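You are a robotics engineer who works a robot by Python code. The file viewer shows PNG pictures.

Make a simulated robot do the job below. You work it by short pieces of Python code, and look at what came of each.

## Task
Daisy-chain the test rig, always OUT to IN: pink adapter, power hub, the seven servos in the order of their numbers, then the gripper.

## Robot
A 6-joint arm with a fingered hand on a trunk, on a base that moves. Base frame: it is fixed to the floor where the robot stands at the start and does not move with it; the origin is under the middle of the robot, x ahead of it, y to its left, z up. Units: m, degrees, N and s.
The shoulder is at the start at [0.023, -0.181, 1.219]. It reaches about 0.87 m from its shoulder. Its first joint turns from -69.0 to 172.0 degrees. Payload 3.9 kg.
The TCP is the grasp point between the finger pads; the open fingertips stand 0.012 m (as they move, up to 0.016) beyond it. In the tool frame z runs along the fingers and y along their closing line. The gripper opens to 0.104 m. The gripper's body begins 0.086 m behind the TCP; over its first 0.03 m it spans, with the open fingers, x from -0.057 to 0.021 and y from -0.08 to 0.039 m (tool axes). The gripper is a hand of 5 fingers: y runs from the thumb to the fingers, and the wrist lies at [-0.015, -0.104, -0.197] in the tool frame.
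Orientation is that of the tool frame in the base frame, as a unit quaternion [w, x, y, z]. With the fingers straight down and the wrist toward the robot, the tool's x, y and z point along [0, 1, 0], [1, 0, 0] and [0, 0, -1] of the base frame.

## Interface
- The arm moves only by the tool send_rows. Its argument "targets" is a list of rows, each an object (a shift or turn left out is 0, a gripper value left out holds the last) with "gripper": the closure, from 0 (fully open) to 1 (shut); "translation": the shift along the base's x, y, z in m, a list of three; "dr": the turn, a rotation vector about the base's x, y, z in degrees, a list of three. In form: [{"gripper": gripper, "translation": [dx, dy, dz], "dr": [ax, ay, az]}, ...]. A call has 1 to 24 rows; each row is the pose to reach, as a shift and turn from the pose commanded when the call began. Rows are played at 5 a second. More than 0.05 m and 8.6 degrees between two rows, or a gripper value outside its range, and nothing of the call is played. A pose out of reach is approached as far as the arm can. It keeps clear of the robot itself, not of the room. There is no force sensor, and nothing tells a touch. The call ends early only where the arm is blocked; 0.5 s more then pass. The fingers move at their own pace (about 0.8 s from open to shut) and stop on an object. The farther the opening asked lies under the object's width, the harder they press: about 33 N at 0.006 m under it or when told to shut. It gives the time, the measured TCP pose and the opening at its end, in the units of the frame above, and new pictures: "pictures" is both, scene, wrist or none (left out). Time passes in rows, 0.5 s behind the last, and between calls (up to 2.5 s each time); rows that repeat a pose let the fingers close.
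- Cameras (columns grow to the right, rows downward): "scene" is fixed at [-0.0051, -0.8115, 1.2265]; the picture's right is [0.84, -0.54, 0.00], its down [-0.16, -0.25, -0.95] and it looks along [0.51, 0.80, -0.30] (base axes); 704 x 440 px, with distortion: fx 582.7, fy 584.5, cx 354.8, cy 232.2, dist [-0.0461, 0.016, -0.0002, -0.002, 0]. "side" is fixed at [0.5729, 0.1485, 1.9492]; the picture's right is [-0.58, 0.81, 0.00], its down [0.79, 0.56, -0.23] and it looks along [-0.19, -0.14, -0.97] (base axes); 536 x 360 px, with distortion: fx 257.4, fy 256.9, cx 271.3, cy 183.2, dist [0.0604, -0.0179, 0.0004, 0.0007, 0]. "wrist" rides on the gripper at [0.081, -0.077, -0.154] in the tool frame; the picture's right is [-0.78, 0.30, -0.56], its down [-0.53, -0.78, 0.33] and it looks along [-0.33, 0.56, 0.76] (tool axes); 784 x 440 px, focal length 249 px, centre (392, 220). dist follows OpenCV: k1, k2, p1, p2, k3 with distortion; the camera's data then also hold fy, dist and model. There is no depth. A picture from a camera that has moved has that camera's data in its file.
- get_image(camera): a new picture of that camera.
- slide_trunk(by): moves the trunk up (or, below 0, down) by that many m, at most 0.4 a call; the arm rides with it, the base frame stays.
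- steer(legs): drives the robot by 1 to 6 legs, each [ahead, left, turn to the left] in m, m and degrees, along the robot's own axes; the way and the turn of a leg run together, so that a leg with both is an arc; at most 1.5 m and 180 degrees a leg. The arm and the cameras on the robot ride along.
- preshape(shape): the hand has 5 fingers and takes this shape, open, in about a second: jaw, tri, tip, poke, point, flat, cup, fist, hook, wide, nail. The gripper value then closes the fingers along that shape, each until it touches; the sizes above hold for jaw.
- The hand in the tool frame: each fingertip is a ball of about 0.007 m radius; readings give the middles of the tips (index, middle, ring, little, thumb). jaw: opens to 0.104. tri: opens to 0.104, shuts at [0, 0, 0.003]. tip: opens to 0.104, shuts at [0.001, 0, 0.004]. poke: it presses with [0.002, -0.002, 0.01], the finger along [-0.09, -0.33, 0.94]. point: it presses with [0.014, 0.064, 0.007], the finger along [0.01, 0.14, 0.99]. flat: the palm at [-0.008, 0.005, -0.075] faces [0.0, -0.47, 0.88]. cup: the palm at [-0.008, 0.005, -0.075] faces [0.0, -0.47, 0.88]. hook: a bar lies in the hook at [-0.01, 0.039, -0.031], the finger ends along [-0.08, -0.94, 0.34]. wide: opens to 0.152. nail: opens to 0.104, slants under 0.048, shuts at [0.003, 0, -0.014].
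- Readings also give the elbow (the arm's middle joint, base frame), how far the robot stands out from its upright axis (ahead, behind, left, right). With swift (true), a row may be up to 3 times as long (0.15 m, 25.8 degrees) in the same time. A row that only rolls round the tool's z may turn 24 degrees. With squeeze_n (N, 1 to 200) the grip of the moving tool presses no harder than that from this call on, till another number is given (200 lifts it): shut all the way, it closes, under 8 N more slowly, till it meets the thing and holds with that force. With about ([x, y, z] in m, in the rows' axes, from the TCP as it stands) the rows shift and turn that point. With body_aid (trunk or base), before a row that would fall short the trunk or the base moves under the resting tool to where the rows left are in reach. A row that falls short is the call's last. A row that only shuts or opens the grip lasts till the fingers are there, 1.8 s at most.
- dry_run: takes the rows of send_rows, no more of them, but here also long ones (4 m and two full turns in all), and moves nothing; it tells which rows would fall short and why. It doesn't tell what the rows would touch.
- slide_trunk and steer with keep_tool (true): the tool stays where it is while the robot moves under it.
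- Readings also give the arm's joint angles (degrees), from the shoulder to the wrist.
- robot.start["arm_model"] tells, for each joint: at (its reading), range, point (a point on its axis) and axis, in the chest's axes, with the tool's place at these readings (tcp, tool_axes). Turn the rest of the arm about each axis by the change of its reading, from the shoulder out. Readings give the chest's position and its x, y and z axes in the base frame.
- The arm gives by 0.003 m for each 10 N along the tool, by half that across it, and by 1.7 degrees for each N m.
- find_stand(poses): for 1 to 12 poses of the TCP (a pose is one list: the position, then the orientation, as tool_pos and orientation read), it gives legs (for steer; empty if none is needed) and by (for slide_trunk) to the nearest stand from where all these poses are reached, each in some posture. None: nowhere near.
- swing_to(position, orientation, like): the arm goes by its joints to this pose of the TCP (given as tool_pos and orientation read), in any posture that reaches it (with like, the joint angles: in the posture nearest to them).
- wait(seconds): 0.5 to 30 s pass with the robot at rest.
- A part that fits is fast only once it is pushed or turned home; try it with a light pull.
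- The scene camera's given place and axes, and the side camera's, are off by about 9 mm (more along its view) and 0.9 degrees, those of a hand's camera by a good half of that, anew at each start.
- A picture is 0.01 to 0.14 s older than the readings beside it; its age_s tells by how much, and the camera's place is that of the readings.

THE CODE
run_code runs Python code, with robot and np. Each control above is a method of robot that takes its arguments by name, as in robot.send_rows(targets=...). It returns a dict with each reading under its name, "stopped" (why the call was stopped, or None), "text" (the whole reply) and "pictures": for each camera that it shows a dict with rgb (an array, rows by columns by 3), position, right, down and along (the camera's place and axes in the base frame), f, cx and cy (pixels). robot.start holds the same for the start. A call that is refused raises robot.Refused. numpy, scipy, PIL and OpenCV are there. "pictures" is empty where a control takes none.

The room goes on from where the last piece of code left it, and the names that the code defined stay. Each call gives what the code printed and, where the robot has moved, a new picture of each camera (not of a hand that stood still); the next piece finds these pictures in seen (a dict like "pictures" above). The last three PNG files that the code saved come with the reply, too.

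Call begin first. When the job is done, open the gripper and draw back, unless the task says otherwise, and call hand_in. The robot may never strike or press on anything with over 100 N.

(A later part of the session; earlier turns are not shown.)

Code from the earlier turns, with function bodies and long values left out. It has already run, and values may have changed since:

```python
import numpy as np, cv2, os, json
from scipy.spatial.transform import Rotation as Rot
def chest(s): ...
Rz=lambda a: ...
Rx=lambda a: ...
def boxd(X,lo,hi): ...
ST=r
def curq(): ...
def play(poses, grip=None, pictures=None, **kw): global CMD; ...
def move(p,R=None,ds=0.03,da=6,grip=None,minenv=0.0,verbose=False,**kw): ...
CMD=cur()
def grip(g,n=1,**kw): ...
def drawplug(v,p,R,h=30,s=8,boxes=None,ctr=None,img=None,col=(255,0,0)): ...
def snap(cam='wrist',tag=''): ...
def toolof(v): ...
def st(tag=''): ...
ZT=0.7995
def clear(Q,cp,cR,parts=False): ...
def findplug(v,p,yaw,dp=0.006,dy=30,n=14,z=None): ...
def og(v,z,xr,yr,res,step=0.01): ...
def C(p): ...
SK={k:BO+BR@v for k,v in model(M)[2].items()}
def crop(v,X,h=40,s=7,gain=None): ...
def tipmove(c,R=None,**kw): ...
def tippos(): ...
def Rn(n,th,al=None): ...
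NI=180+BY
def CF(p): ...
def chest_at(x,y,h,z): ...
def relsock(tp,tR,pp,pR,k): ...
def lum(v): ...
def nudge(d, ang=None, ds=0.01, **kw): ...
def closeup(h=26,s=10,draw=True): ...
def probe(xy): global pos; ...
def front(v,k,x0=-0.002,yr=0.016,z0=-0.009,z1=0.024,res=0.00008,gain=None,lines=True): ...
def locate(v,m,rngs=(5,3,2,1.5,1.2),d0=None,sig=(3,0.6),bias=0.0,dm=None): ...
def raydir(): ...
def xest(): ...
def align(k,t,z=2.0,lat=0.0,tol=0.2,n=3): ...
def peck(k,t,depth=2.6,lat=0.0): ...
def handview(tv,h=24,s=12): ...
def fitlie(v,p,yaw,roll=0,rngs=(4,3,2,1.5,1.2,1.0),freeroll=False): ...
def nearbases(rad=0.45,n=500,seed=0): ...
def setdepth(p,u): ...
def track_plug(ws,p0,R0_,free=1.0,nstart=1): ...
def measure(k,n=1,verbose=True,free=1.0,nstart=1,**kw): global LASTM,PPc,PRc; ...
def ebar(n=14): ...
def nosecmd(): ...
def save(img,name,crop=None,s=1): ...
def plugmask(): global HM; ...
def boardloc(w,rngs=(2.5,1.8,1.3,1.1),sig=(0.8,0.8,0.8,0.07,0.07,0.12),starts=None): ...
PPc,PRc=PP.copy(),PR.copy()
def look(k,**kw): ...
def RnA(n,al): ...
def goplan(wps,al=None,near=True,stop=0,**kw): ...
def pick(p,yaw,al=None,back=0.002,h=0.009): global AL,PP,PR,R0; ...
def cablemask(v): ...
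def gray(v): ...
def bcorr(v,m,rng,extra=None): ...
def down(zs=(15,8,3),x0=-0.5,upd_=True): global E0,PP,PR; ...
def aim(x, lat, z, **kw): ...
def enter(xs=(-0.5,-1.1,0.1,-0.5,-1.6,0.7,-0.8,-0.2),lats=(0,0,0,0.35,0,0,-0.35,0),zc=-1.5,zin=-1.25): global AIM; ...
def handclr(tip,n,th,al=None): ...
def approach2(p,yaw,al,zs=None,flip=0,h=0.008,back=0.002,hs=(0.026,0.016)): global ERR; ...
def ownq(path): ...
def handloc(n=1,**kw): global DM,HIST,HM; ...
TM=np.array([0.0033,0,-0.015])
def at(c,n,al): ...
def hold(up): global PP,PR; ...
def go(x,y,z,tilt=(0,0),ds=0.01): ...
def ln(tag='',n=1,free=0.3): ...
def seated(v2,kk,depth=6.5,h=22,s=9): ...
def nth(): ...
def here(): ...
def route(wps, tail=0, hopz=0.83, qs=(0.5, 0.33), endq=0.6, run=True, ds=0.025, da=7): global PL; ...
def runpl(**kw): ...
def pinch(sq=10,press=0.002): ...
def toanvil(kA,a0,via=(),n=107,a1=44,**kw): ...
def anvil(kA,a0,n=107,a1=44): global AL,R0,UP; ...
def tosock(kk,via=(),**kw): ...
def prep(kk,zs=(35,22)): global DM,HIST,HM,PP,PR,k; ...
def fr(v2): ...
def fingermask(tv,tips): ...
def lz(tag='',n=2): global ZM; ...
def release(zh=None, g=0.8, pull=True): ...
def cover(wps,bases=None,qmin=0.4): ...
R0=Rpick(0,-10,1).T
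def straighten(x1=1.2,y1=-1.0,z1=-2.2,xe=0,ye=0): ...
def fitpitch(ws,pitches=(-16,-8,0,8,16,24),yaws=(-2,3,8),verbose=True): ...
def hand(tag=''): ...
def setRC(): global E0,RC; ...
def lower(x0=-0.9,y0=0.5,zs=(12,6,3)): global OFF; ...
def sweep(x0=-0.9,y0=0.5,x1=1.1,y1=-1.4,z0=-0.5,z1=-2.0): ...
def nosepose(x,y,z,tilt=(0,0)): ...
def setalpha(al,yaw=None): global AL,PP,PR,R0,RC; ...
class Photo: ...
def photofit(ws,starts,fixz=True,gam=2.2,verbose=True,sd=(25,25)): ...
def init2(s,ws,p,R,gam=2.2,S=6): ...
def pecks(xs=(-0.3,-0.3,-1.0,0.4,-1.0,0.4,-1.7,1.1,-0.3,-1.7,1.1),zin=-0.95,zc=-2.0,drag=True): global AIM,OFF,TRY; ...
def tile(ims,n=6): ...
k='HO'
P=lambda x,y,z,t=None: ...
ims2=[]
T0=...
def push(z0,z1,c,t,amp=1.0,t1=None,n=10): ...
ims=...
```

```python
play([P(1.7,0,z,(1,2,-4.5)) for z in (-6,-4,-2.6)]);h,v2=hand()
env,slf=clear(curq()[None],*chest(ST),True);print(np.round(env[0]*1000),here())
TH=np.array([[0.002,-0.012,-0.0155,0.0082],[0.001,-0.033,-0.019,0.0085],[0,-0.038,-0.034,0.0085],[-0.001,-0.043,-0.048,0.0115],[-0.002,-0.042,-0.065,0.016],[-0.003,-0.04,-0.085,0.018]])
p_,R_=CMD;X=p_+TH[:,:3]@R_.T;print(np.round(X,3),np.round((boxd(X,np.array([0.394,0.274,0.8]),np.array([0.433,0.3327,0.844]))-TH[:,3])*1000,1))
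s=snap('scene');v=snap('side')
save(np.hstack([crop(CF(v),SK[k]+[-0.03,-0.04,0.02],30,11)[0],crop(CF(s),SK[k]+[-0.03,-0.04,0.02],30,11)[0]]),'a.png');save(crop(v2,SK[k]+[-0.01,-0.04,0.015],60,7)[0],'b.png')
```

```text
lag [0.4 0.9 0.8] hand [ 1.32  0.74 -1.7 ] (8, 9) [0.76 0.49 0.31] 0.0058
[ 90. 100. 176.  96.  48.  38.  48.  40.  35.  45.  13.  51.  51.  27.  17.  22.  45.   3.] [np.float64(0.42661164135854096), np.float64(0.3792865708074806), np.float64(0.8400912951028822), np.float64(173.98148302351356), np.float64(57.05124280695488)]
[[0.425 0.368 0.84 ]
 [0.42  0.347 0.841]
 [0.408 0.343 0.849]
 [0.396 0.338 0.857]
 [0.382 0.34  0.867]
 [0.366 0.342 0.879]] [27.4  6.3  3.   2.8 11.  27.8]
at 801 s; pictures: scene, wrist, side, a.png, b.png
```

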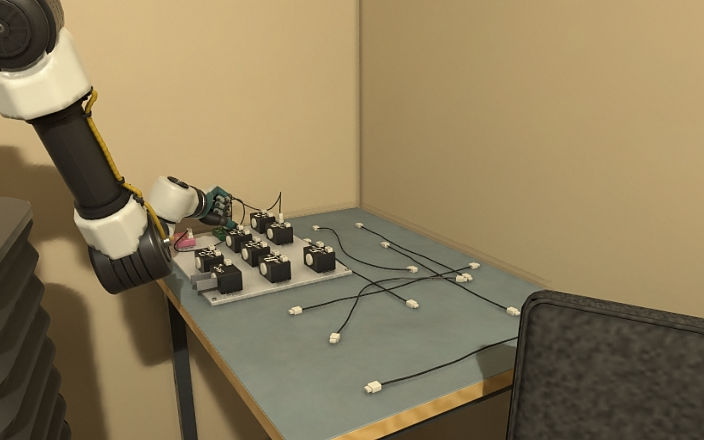

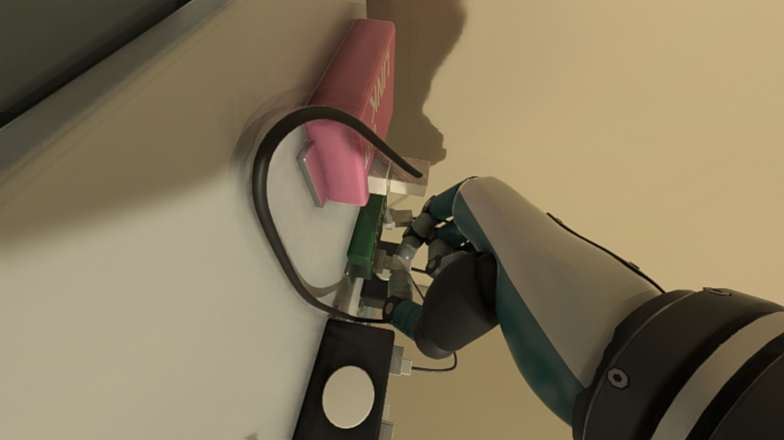

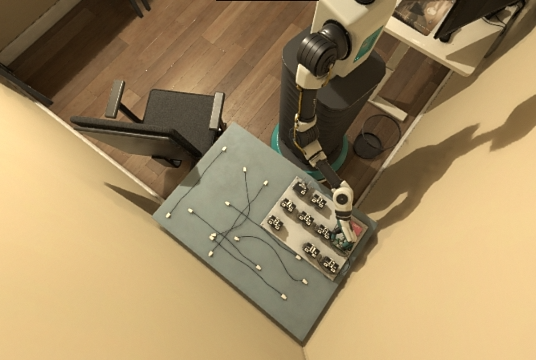

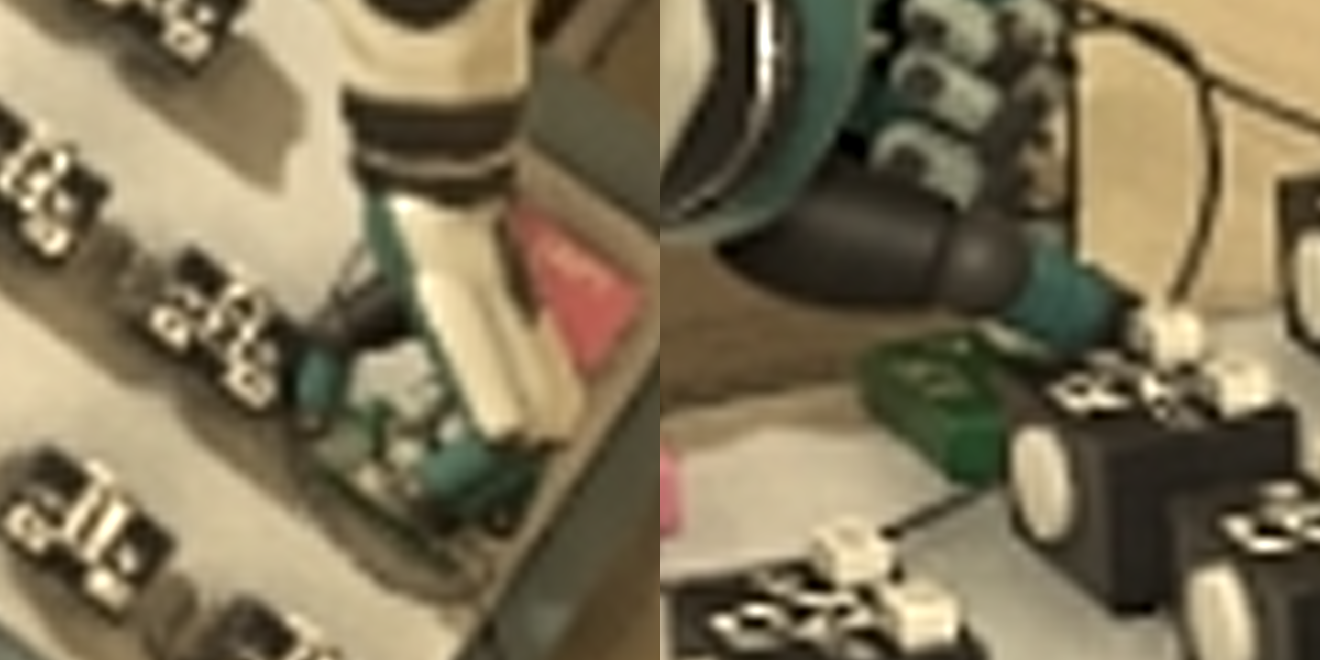

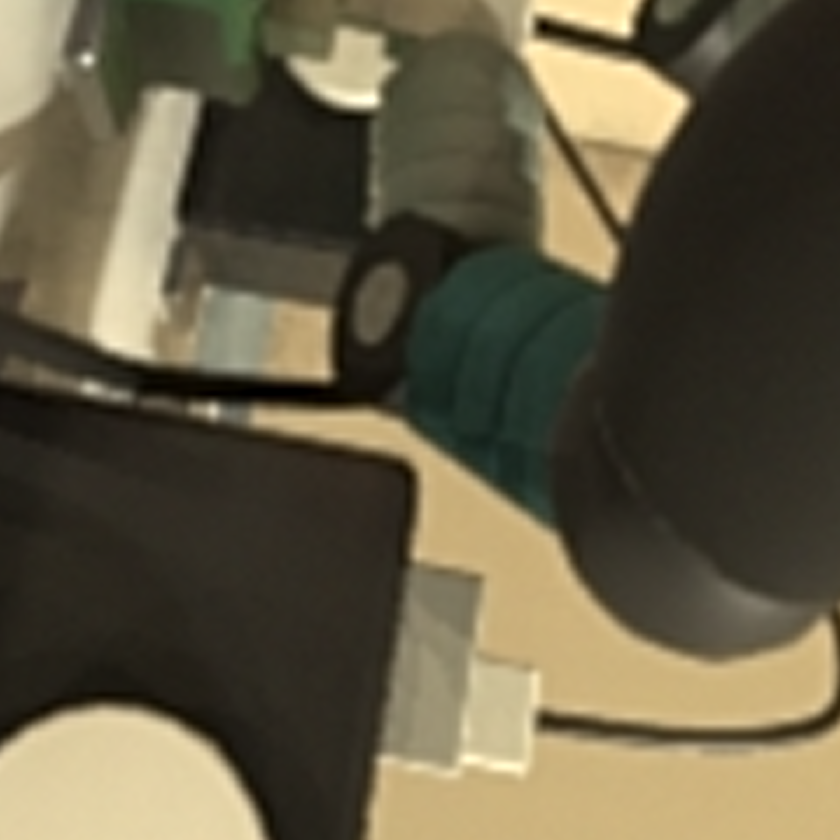

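```python
ims=[]
play([P(1.7-3.3*s,0.2*s,-2.6-2.0*min(1,3*s),(1+s,2+3*s,-4.5+1.5*s)) for s in np.linspace(0,1,9)[1:]]);h,v2=hand();ims.append(fr(v2))
ims.append(push(-4.6,-7,(-1.6,0.2),(2,5,-3)));ims.append(push(-7,-9,(-1.6,0.2),(2,5,-3)))
save(np.hstack(ims),'a.png',None,1.5);save(crop(C(snap()),SK[k]+[0,0.02,0.01],40,9)[0],'b.png')
```

```text
lag [2.  0.3 3. ] hand [-0.28  0.35 -1.63] (8, 11) [0.7  0.41 0.4 ] 0.0057
push -7.0 lag [1.1 0.5 4.6] hand [-1.22  0.4  -2.39] (8, 10) [0.59 0.34 0.33] 0.0052
push -9.0 lag [1.  0.4 6.5] hand [-1.26  0.37 -2.55] (9, 11) [0.5  0.31 0.33] 0.0052
at 807 s; pictures: scene, wrist, side, a.png, b.png
```

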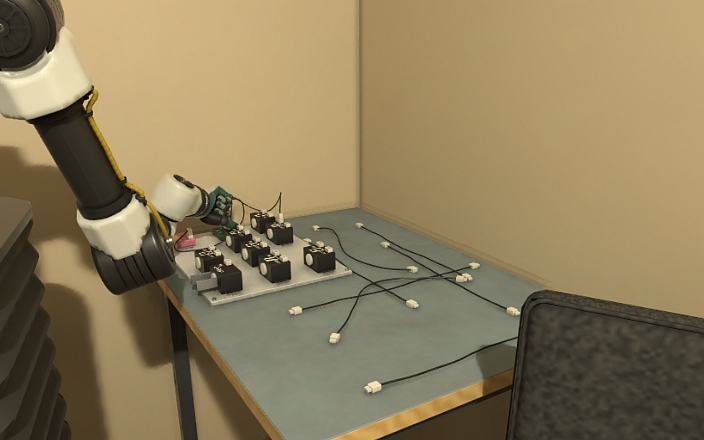

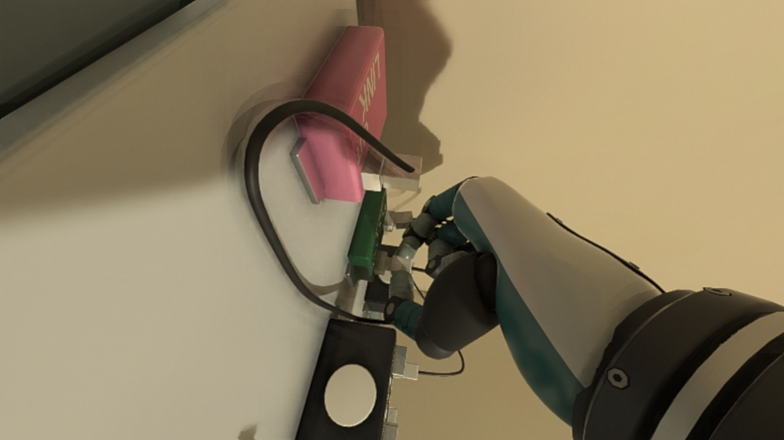

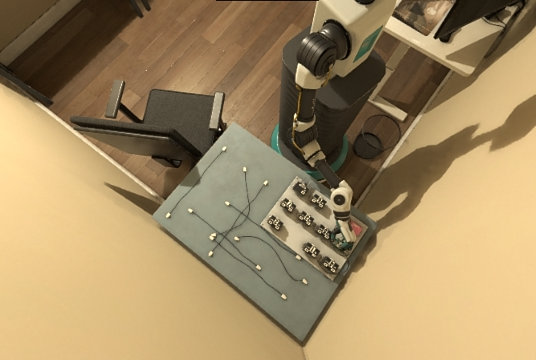

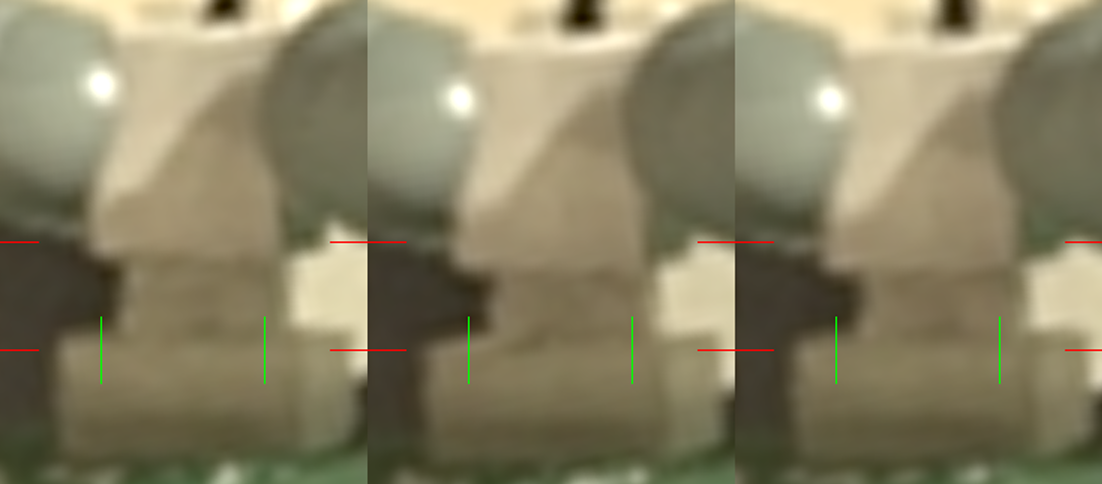

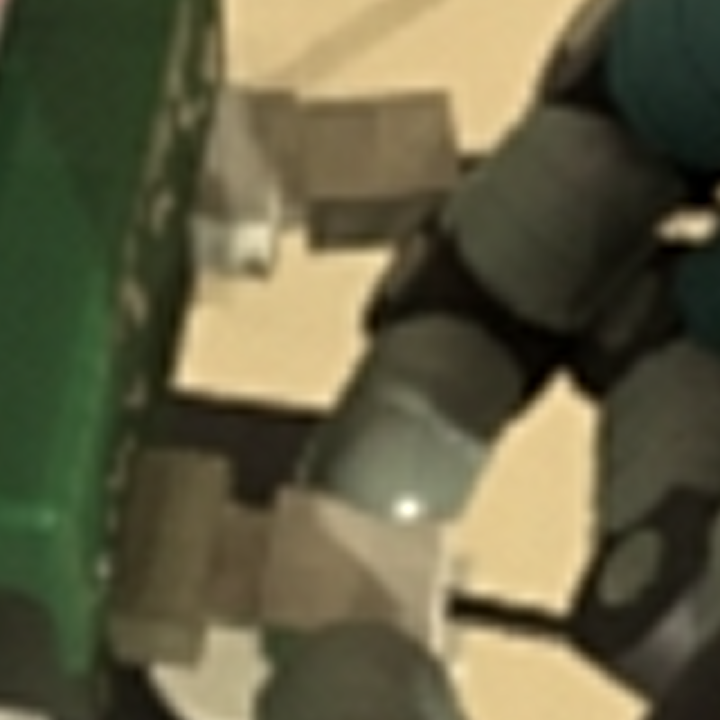

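```python
v2l=hand()[1]
play([P(-1.0,0.2,z,(2,5,-3)) for z in (-6.5,-4.5,-2.6)]);h,v2=hand()
f2=lambda v,kk:front(v,kk,x0=-0.0038,yr=0.016,z0=-0.008,z1=0.021,res=0.00008)
save(np.hstack([f2(v2l,'HI'),f2(v2,'HI'),f2(v2,'LO')]),'a.png')
```

```text
lag [1.  0.4 6.5] hand [-1.25  0.38 -2.51] (9, 11) [0.49 0.31 0.33] 0.0052
 lag [0.5 0.1 0.3] hand [-1.27  0.03 -2.31] (9, 11) [0.54 0.3  0.27] 0.0052
at 808 s; pictures: scene, wrist, side, a.png
```

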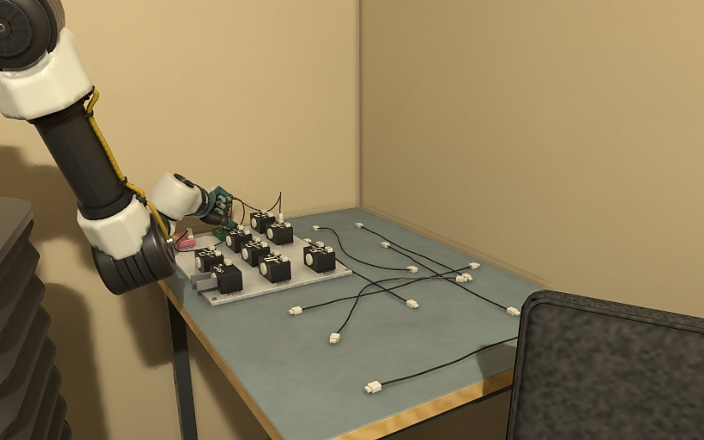

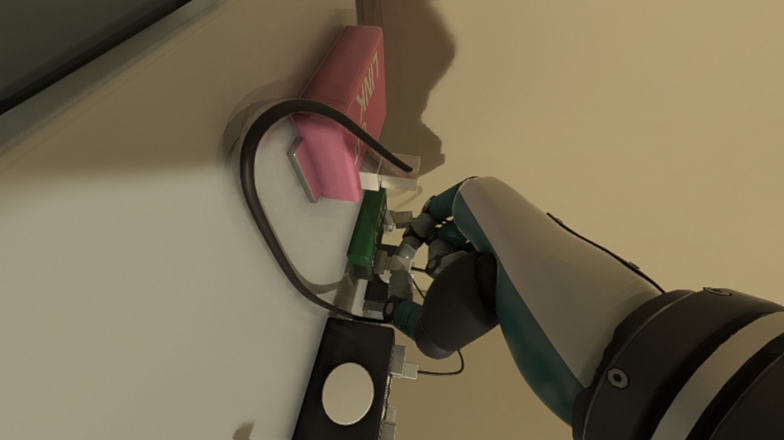

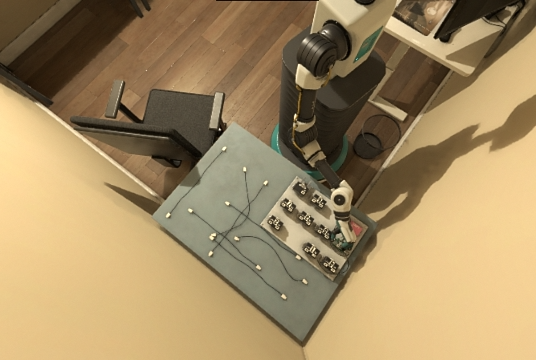

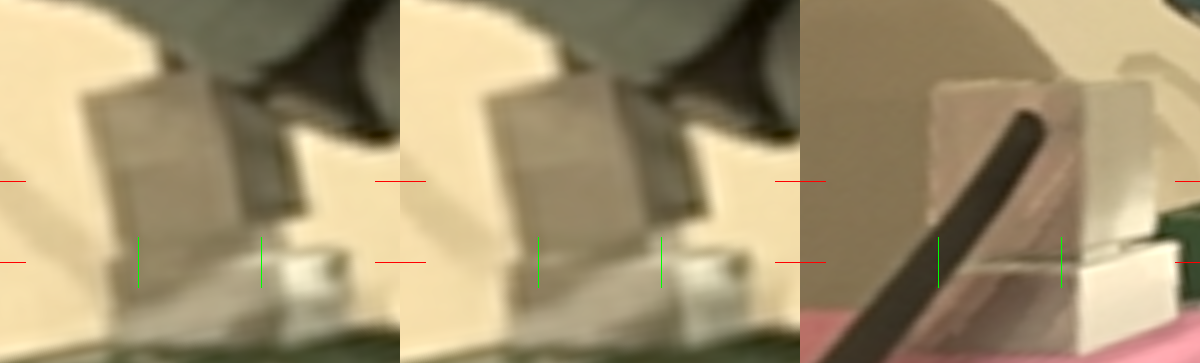

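```python
T=(2,5,-1)
play([P(-1.0,0.0,-2.4,(2,5,-3))]*2,1.0,squeeze_n=1.5)
play([P(-1.0,0.0,z,T) for z in (-1.5,-0.3,1,2.2,3.3)]);h,v2=hand();ims=[f2(v2,'HI'),f2(v2,'HO')]
grip(1.0,3,squeeze_n=16);h,v2=hand();ims+=[f2(v2,'HO')];st()
save(np.hstack(ims),'a.png')
```

```text
lag [0.  0.6 0.1] hand [-1.69  0.38  3.42] (10, 12) [0.44 0.22 0.34] 0.007
 lag [ 0.   0.6 -0.1] hand [-1.7   0.4   3.22] (11, 13) [0.42 0.19 0.34] 0.007
 dp [ 0.3 -0.8  0.6] w 0.007 [0.004, 0.0101, -0.0127] [0.0018, -0.0112, -0.0158]
at 812 s; pictures: scene, wrist, side, a.png
```

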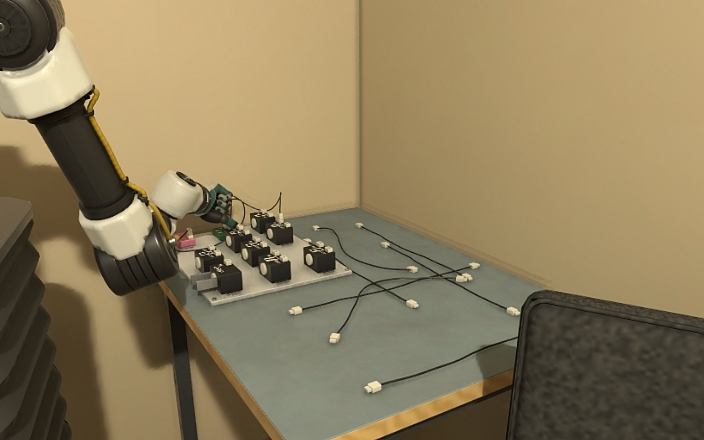

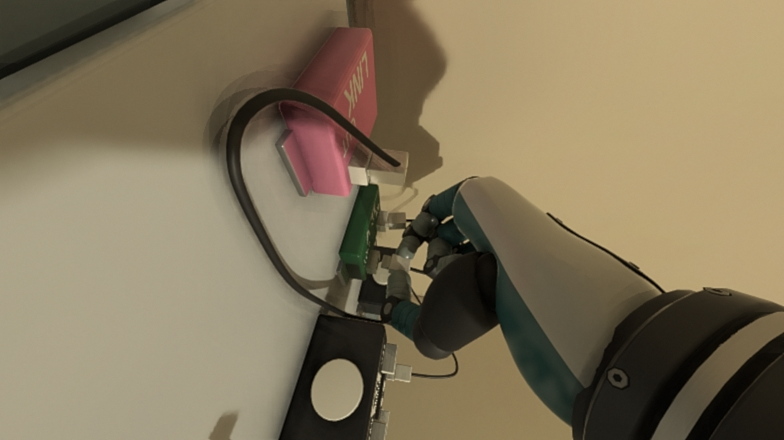

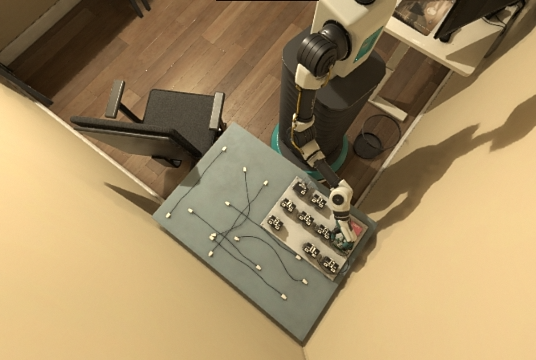

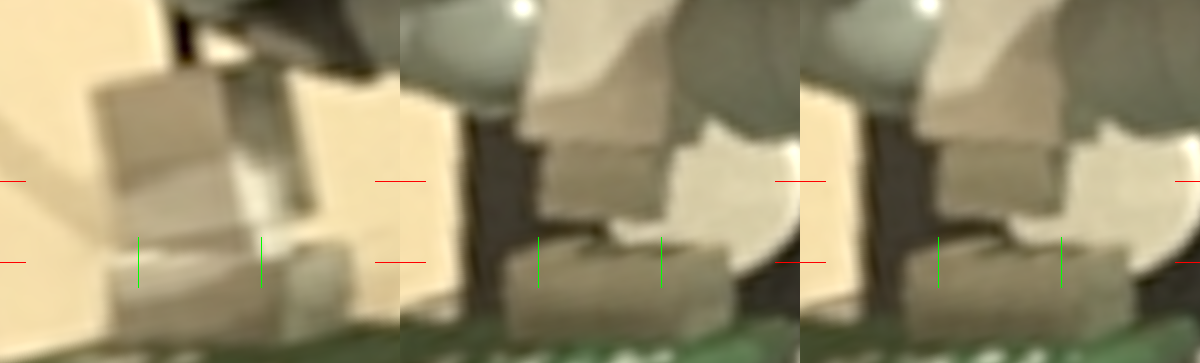

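```python
def chain(pts,n=4):
    pts=np.array(pts,float);return np.vstack([a+(b-a)*s for a,b in zip(pts[:-1],pts[1:]) for s in np.arange(n)/n]+[pts[-1]])
IX=chain([[3.5,10,-13,7],[4,25,-19,7.5],[5,36.5,-34,7.8],[5,36,-60,9]])/1000;THB=chain(TH*1000)/1000
def fclr(lam,roll,tw,ztip,kk='HO',xt=-1.7):
    R=Rz(tw)@Rx(roll)@Rn(180,lam,0);o=np.array([xt,0,ztip])/1000
    I=o+(IX[:,:3]-TM)@R.T;T_=o+(THB[:,:3]-TM)@R.T
    di=(boxd(I,np.array([-.0038,.030,0]),np.array([.0038,.042,.0145]))-IX[:,3]).min()
    if kk=='HO': dt=np.minimum(boxd(T_,np.array([-.031,-.104,-.03]),np.array([.0065,-.0485,.0145]))-0.001,boxd(T_,np.array([-.0048,-.065,0]),np.array([.0048,-.0508,.0222])))
    else: dt=boxd(T_,np.array([-.031,-.0115,-.04]),np.array([.0085,.048,-.0067]))
    return di*1000,(dt-THB[:,3]).min()*1000
print('stall pose',np.round(fclr(54,5.8,-3,11),1),'first stall',np.round(fclr(57,4.8,-4.5,12,xt=-0.5),1),'blocked',np.round(fclr(46,2.9,0,14.6,xt=5.4),1),'clear',np.round(fclr(53,10.8,-4.5,12.5,xt=1.2),1))
for zt in (16,14,12,10,8,6.8):
    c=[(min(fclr(l,r,t,zt)),l,r,t) for l in range(38,64,4) for r in range(0,16,2) for t in (-4,0,4,8)]
    c.sort(reverse=True);c0=max(x for x in c if x[3]==0);c4=max(x for x in c if x[3]==4);print(zt,np.round(c[0],1),np.round(c4,1),np.round(c0,1))
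```

```text
stall pose [-2.5  2. ] first stall [-3.4  3.1] blocked [-1.2  4.9] clear [-0.3  0.1]
16 [ 3.2 38.  12.  -4. ] [ 2.8 46.  10.   4. ] [ 2.9 38.  10.   0. ]
14 [ 2. 38. 12. -4.] [ 1.7 42.  10.   4. ] [ 1.6 38.  12.   0. ]
12 [ 0.6 54.   6.   8. ] [ 0.5 38.  10.   4. ] [ 0.4 38.  12.   0. ]
10 [ 0.3 62.   0.   8. ] [-0.4 38.  10.   4. ] [-1.1 38.  10.   0. ]
8 [ 0.2 58.   0.   8. ] [-1. 42.  8.  4.] [-1.6 38.  10.   0. ]
6.8 [ 0.1 54.   0.   8. ] [-1.1 46.   6.   4. ] [-2.1 58.   4.   0. ]
at 812 s; pictures: none, as the robot has not moved
```

```python
play([P(-1.0,0.0,z,T) for z in (5,7)]);setalpha(36,4.0);OFF=np.zeros(3);TI=(6,3,2)
go(0,0,9,TI,ds=0.003);r,a=measure(k,3,free=1,nstart=3);PP,PR=PPc,PRc;plugmask();setRC()
print(np.round(Rot.from_matrix(R0.T@PR).as_rotvec(degrees=True),1));a0=closeup(22,8)
def pecks(xs=(-0.2,-0.2,0.5,-0.9,0.5,-0.9,1.2,-1.6),zin=-1.1,zc=-2.5,lt=0.2):
    global OFF,AIM
    ims=[];x,y=None,None
    for xt in xs:
        tn=LASTM['tn'];pre=[] if x is None else [P(x,y,2.5)]*2
        x,y=xt,xt*tn+lt
        play(pre+[P(x,y,z) for z in (3,2,0.8,-0.7,zc)]);z,lag=lz('peck %.1f'%xt,2);r=LASTM['r'].copy();lat=LASTM['lat'];ims.append(closeup(16,7,False))
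        if z<zin: AIM=np.array([x,y,zc]);return True,ims
        if abs(lat-lt)<1.2:
            x2=x+0.7;y2=y+0.7*tn-np.clip(1.8*(lat-lt)+0.3,-1.5,1.5)
            play([P(x+(x2-x)*s,y+(y2-y)*s,zc) for s in (0.35,0.7,1)]);z,lag=lz('  drag',2);x,y=x2,y2
            if z<zin: AIM=np.array([x,y,zc]);ims.append(closeup(16,7,False));return True,ims
        ex=np.clip(xt-r[0],-1.5,1.5);OFF=OFF+0.5*np.array([ex,np.clip(lt-lat,-1.5,1.5)+ex*tn,0])
        if ST['grip_width']<0.004: print('grip poor');break
    play([P(x,y,2.5)]*2);return False,ims
ok,ims=pecks(xs=(-0.2,-0.2,0.5,-0.9));print(ok,OFF);save(tile(ims),'a.png');save(np.hstack([a0,closeup(22,8),closeup(22,8,False)]),'b.png')
```

```text
rel [-0.16  0.58  9.32] lat 0.66 ang [8.1 3.  2.4] | e [ 0.25 -0.93  0.59] d [ 0.2 -0.6 -0.9] 18 0.54 | plug 30 [0.15 0.23 0.11] -1.8 w 0.0063
[0.1 0.  2.2]
peck -0.2 aim [-0.2  0.1 -2.5] at [-0.13 -0.71  0.12] lat -0.64 lag [ 0.  -0.1  1.7] plug [-0.7 -0.2 -0.5] w 0.0066
  drag aim [ 0.5  1.7 -2.5] at [ 0.74  0.11 -0.63] lat -0.30 lag [ 0.2 -0.9  0.7] plug [-0.9  0.  -0.7] w 0.0062
peck -0.2 aim [-0.2  0.5 -2.5] at [ 0.2   0.16 -0.73] lat 0.05 lag [0.4 0.3 1. ] plug [-0.7 -1.3 -0.5] w 0.0063
  drag aim [ 0.5  0.8 -2.5] at [ 0.74  0.39 -0.67] lat -0.01 lag [0.2 0.1 0.4] plug [-1.1 -0.2 -0.8] w 0.0064
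peck 0.5 aim [ 0.3  0.8 -2.5] at [ 0.48 -0.07 -0.62] lat -0.33 lag [0.1 0.1 0.6] plug [-1.1 -0.3 -0.8] w 0.0063
  drag aim [ 1.   1.9 -2.5] at [ 1.18 -0.17 -1.28] lat -0.81 lag [ 0.1 -0.8  0.1] plug [-1.  -0.5 -0.7] w 0.0061
True [-0.235   0.3676  0.    ]
at 821 s; pictures: scene, wrist, side, a.png, b.png
```

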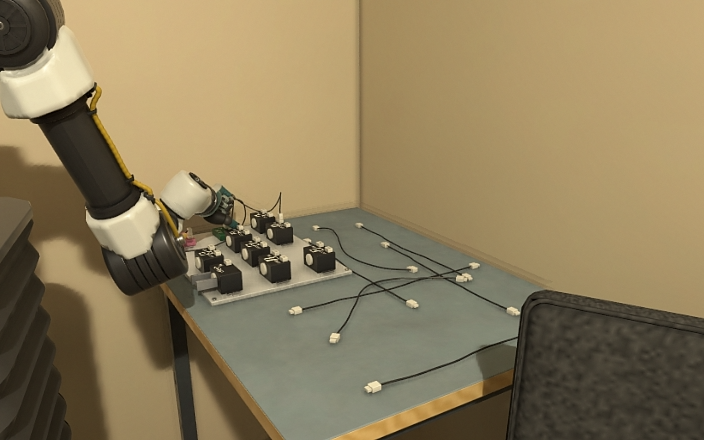

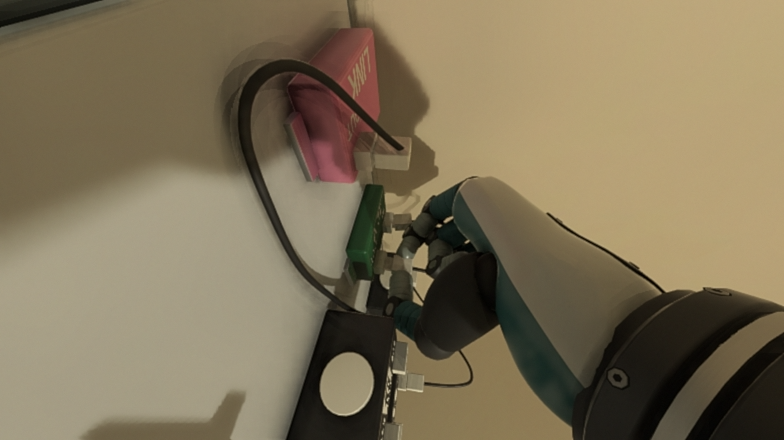

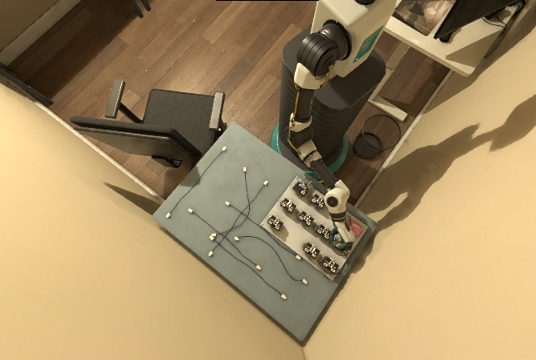

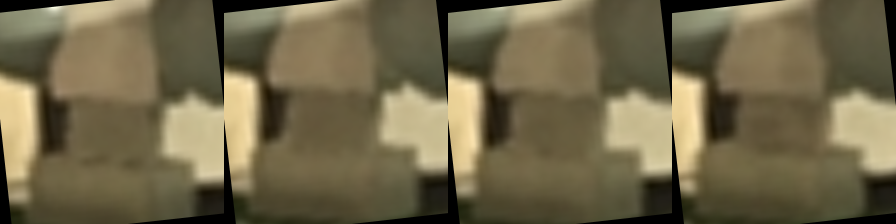

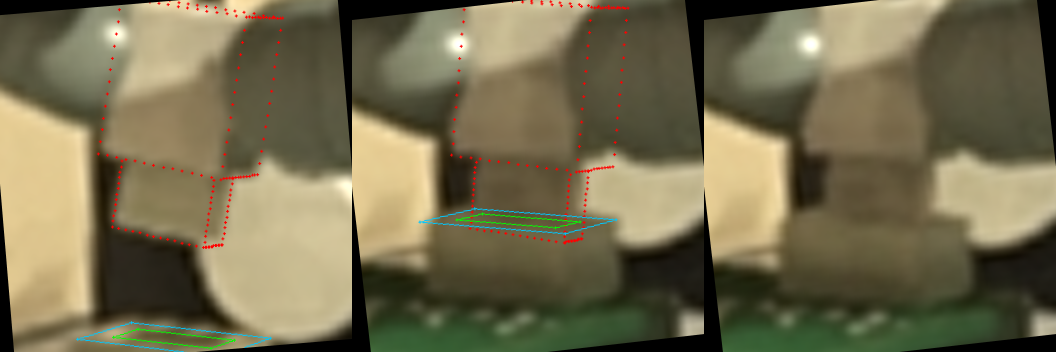

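```python
c=(AIM[0]-0.6,AIM[1]-0.9);ims=[];ims2=[]
def both(): ims2.append(f2(V2,'HI'))
def push(z0,z1,c,t,amp=1.0,t1=None,n=10,c1=None):
    global V2,HH
    t=np.array(t,float);t1=t if t1 is None else np.array(t1,float);c=np.array(c,float);c1=c if c1 is None else np.array(c1,float)
    play([P(*(c+(c1-c)*s+[amp*np.sin(4*np.pi*s),0.5*amp*np.sin(2*np.pi*s)]),z0+(z1-z0)*s,t+(t1-t)*s) for s in np.linspace(0,1,n+1)[1:]]);HH,V2=hand('push %.1f'%z1);return f2(V2,k)
ims.append(push(-2.5,-4.6,AIM[:2],TI,0.3,(4,2,3),6,c));both()
ims.append(push(-4.6,-6,c,(4,2,3),0.4,(1,0,7),8,(0,c[1]-0.4)));both()
save(np.vstack([np.hstack(ims),np.hstack(ims2)]),'a.png');save(crop(V2,SK[k]+[-0.01,-0.03,0.015],60,6)[0],'b.png')
```

```text
push -4.6 lag [0.7 0.1 2. ] hand [ 1.09  1.02 -2.58] (9, 12) [0.71 0.19 0.39] 0.0061
push -6.0 lag [1.4 0.2 3.2] hand [ 1.17  0.86 -2.83] (7, 10) [0.82 0.22 0.43] 0.0061
at 825 s; pictures: scene, wrist, side, a.png, b.png
```

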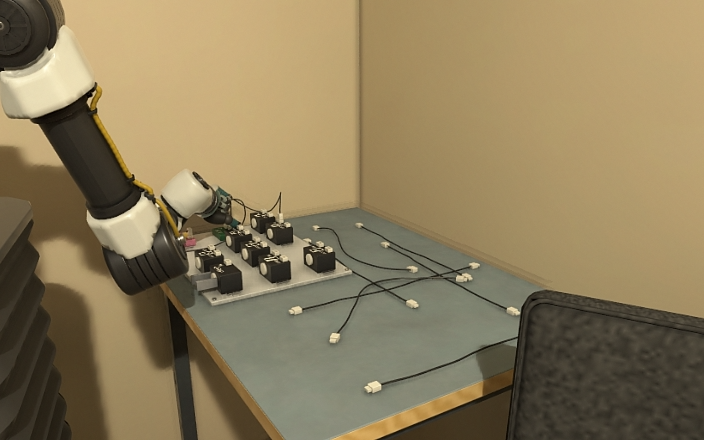

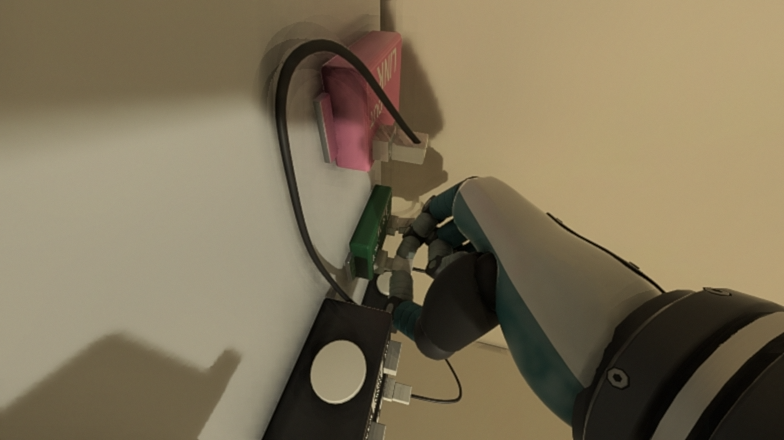

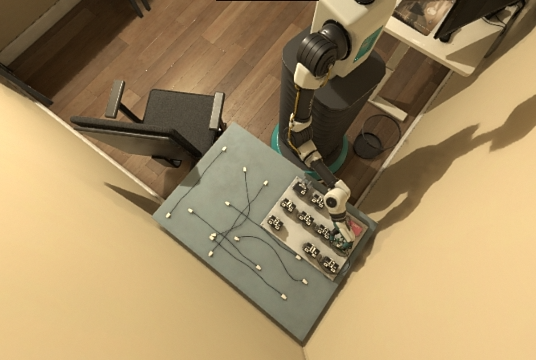

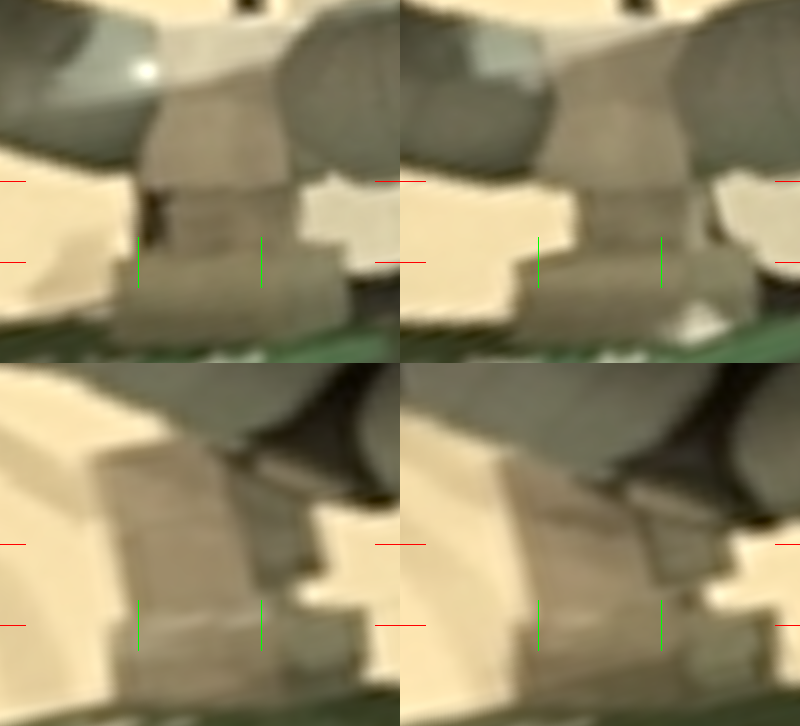

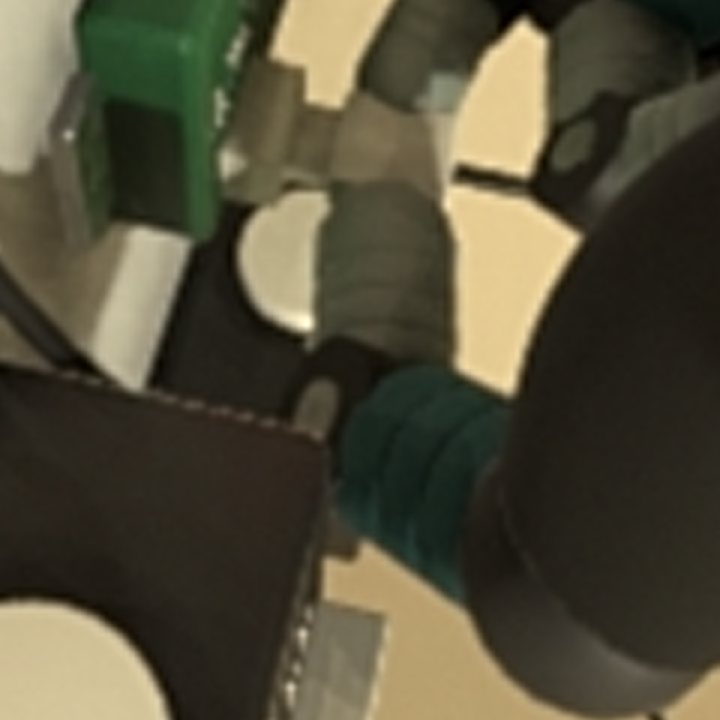

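```python
ims=[];ims2=[];grip(1.0,2,squeeze_n=22);y_=c[1]-0.4;T=(1,0,7)
ims.append(push(-6,-8,(0,y_),T,0.8,None,10,(-1.3,y_)));both()
ims.append(push(-8,-10,(-1.3,y_),T,1.0));both()
save(np.vstack([np.hstack(ims),np.hstack(ims2)]),'a.png');st()
```

```text
push -8.0 lag [2.1 0.  5.2] hand [ 0.63  0.66 -2.85] (8, 11) [0.8  0.24 0.41] 0.0058
push -10.0 lag [1.8 0.3 6.7] hand [ 0.25  0.95 -3.35] (10, 12) [0.77 0.26 0.28] 0.0058
 dp [ 1.3 -0.2  8.5] w 0.0058 [0.0029, 0.0092, -0.0127] [0.0003, -0.0106, -0.0157]
at 830 s; pictures: scene, wrist, side, a.png
```

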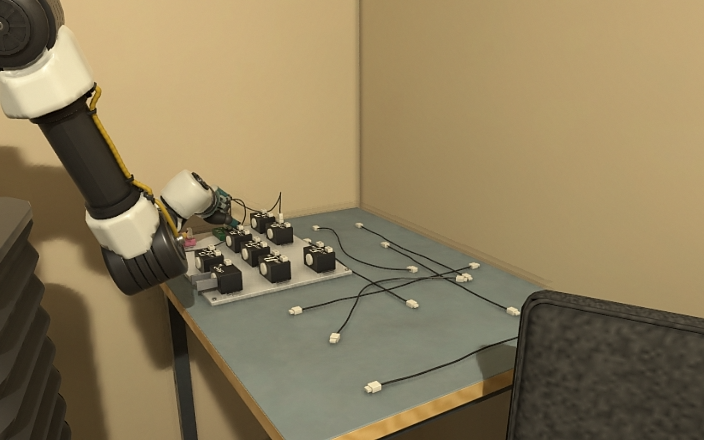

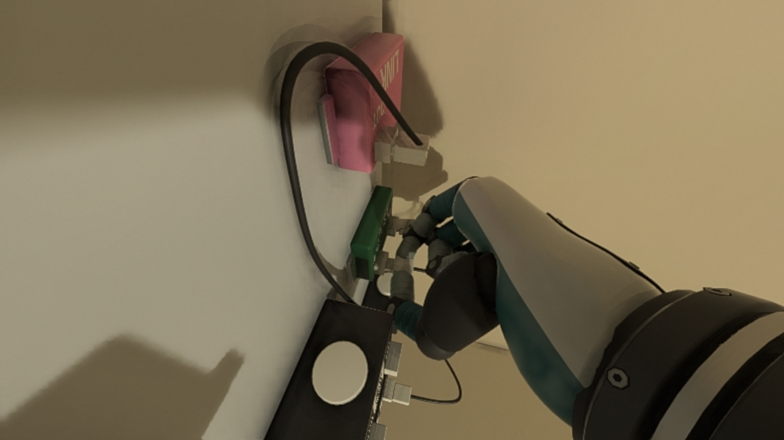

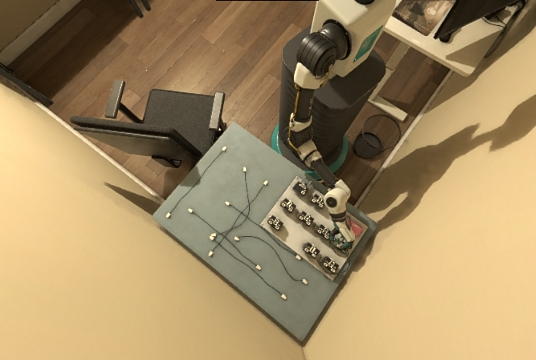

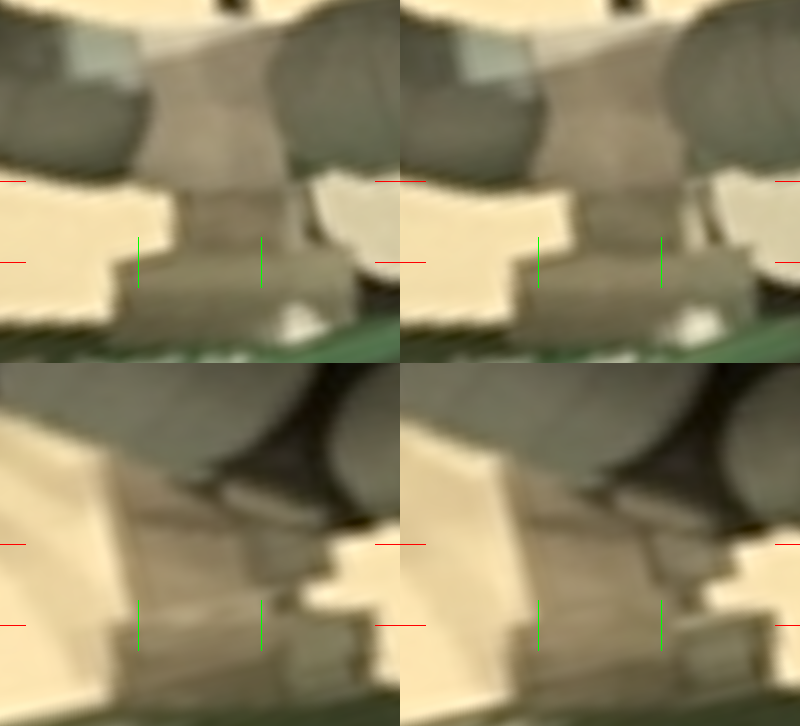

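```python
play([P(-0.3,y_,z,t) for z,t in ((-7,T),(-4.5,(2,0,5)),(-3,(3,0,2)),(-1,(3,0,2)),(2,(3,0,2)),(7,(3,0,1)),(15,(2,0,0)),(30,(0,0,0)))],1.0,squeeze_n=12);st()
route([[.43,.365,.905,NI,52],[.50,.347,.945,NI,50],[.59,.34,.945,NI,45],[.66,.29,.93,NI,25],[.66,.19,.88,185,0],[.645,.125,.835,190,-10],[.645,.125,.81,190,-10]],tail=1,hopz=0.85)
w=snap();save(og(C(w),ZT+0.004,(0.54,0.76),(0.0,0.28),0.0003,0.02),'a.png');st()
```

```text
dp [1.1 0.1 0.2] w 0.0061 [0.0029, 0.0092, -0.0127] [0.0023, -0.0124, -0.0143]
base [-0.15 -0.04 75.5   1.25] poses 0 10 u 1.16 [ 14.  17.  83. -24. -46. -19.] [ 35.  48.  56.  41. -51. -49.]
base [-0.04  0.13 51.    1.17] poses 10 19 u 0.81 [ 29.  38. 105.  37. -78. -39.] [ 34.  54.  57.  84. -94. -68.]
planned in 6 s
hop to [-0.047  0.128 50.9    1.167] want [-0.044  0.128 50.998  1.17 ] u 0.94 tool moved [ 0.5 -7.7  1.9] q [ 29.  39. 106.  38. -78. -38.]
 dp [ 1.  0. -2.] w 0.0061 [0.0029, 0.0092, -0.0127] [0.0023, -0.0124, -0.0143]
at 847 s; pictures: scene, wrist, side, a.png
```

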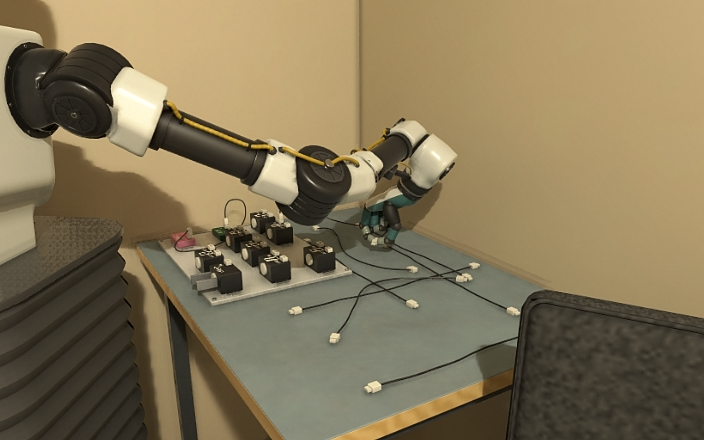

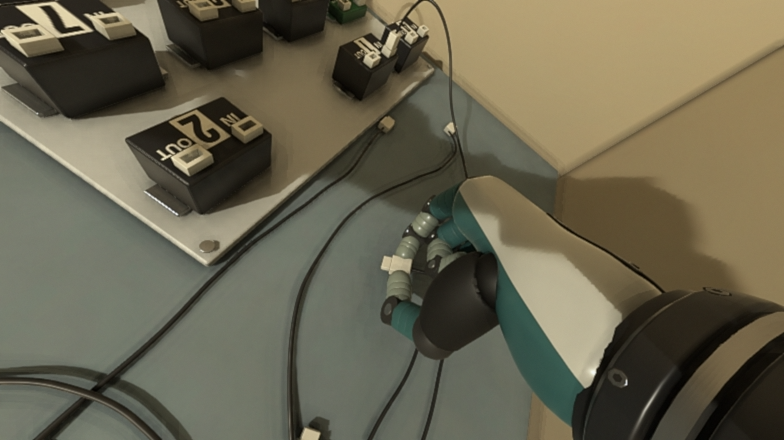

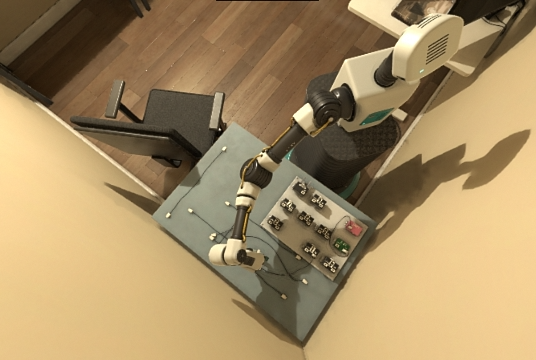

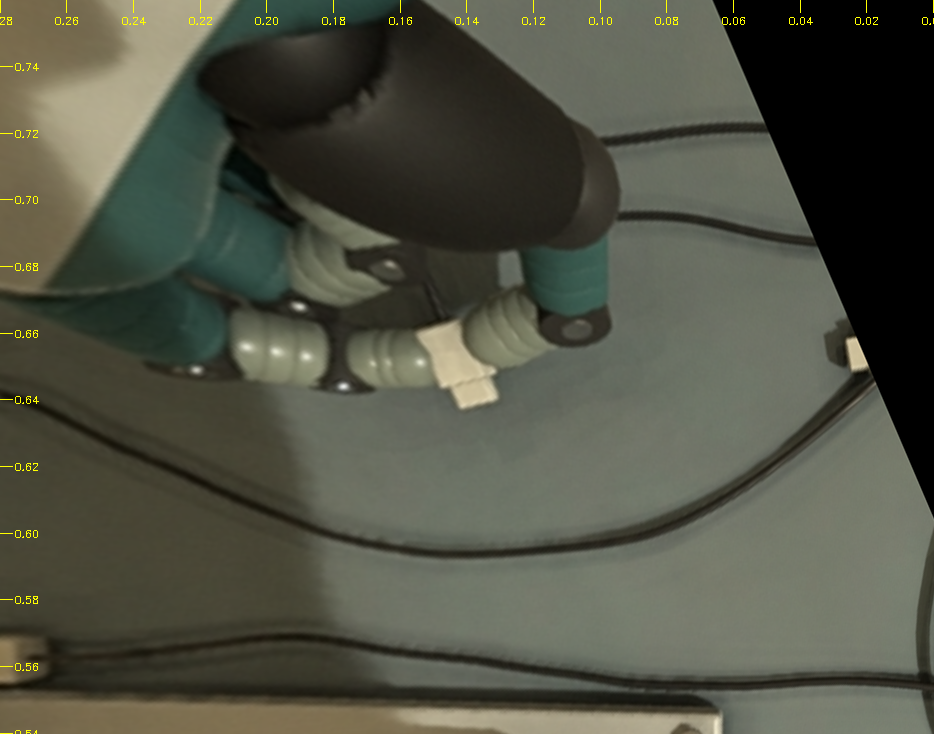

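```python
grip(1.0,2,squeeze_n=3)
tipmove([.645,.125,ZT+0.0185],ds=0.006,minenv=-0.02);tipmove([.643,.125,ZT+0.0095],ds=0.002,minenv=-0.02);st()
w=snap();ims=[crop(C(w),tippos(),26,8)[0]]
grip(0.855,3);nn=Rz(190)[:,0]
move(CMD[0]-nn*0.005,ds=0.003,minenv=-0.02);st()
w=snap();p,yaw,s_=findplug(C(w),tippos()+nn*0.005,192,0.004,15,10);print(p,yaw,s_,'tip mid rel plug',np.round((toolof(w)[0]+toolof(w)[1]@TM-p)@Rz(yaw)*1000,1))
ims.append(drawplug(C(w),p,Rz(yaw),h=26,s=8,ctr=tippos()));save(np.hstack(ims),'a.png')
```

```text
dp [ 1.   0.9 -0.8] w 0.0066 [0.0041, 0.0091, -0.0123] [0.0023, -0.0124, -0.0143]
 dp [ 0.3  0.7 -1.2] w 0.0128 [0.0029, 0.014, -0.0132] [0.0025, -0.0148, -0.0156]
[0.6458 0.1279 0.8033] 217.95558055019893 53.48480497994277 tip mid rel plug [-1.8  0.9  5.4]
at 853 s; pictures: scene, wrist, side, a.png
```

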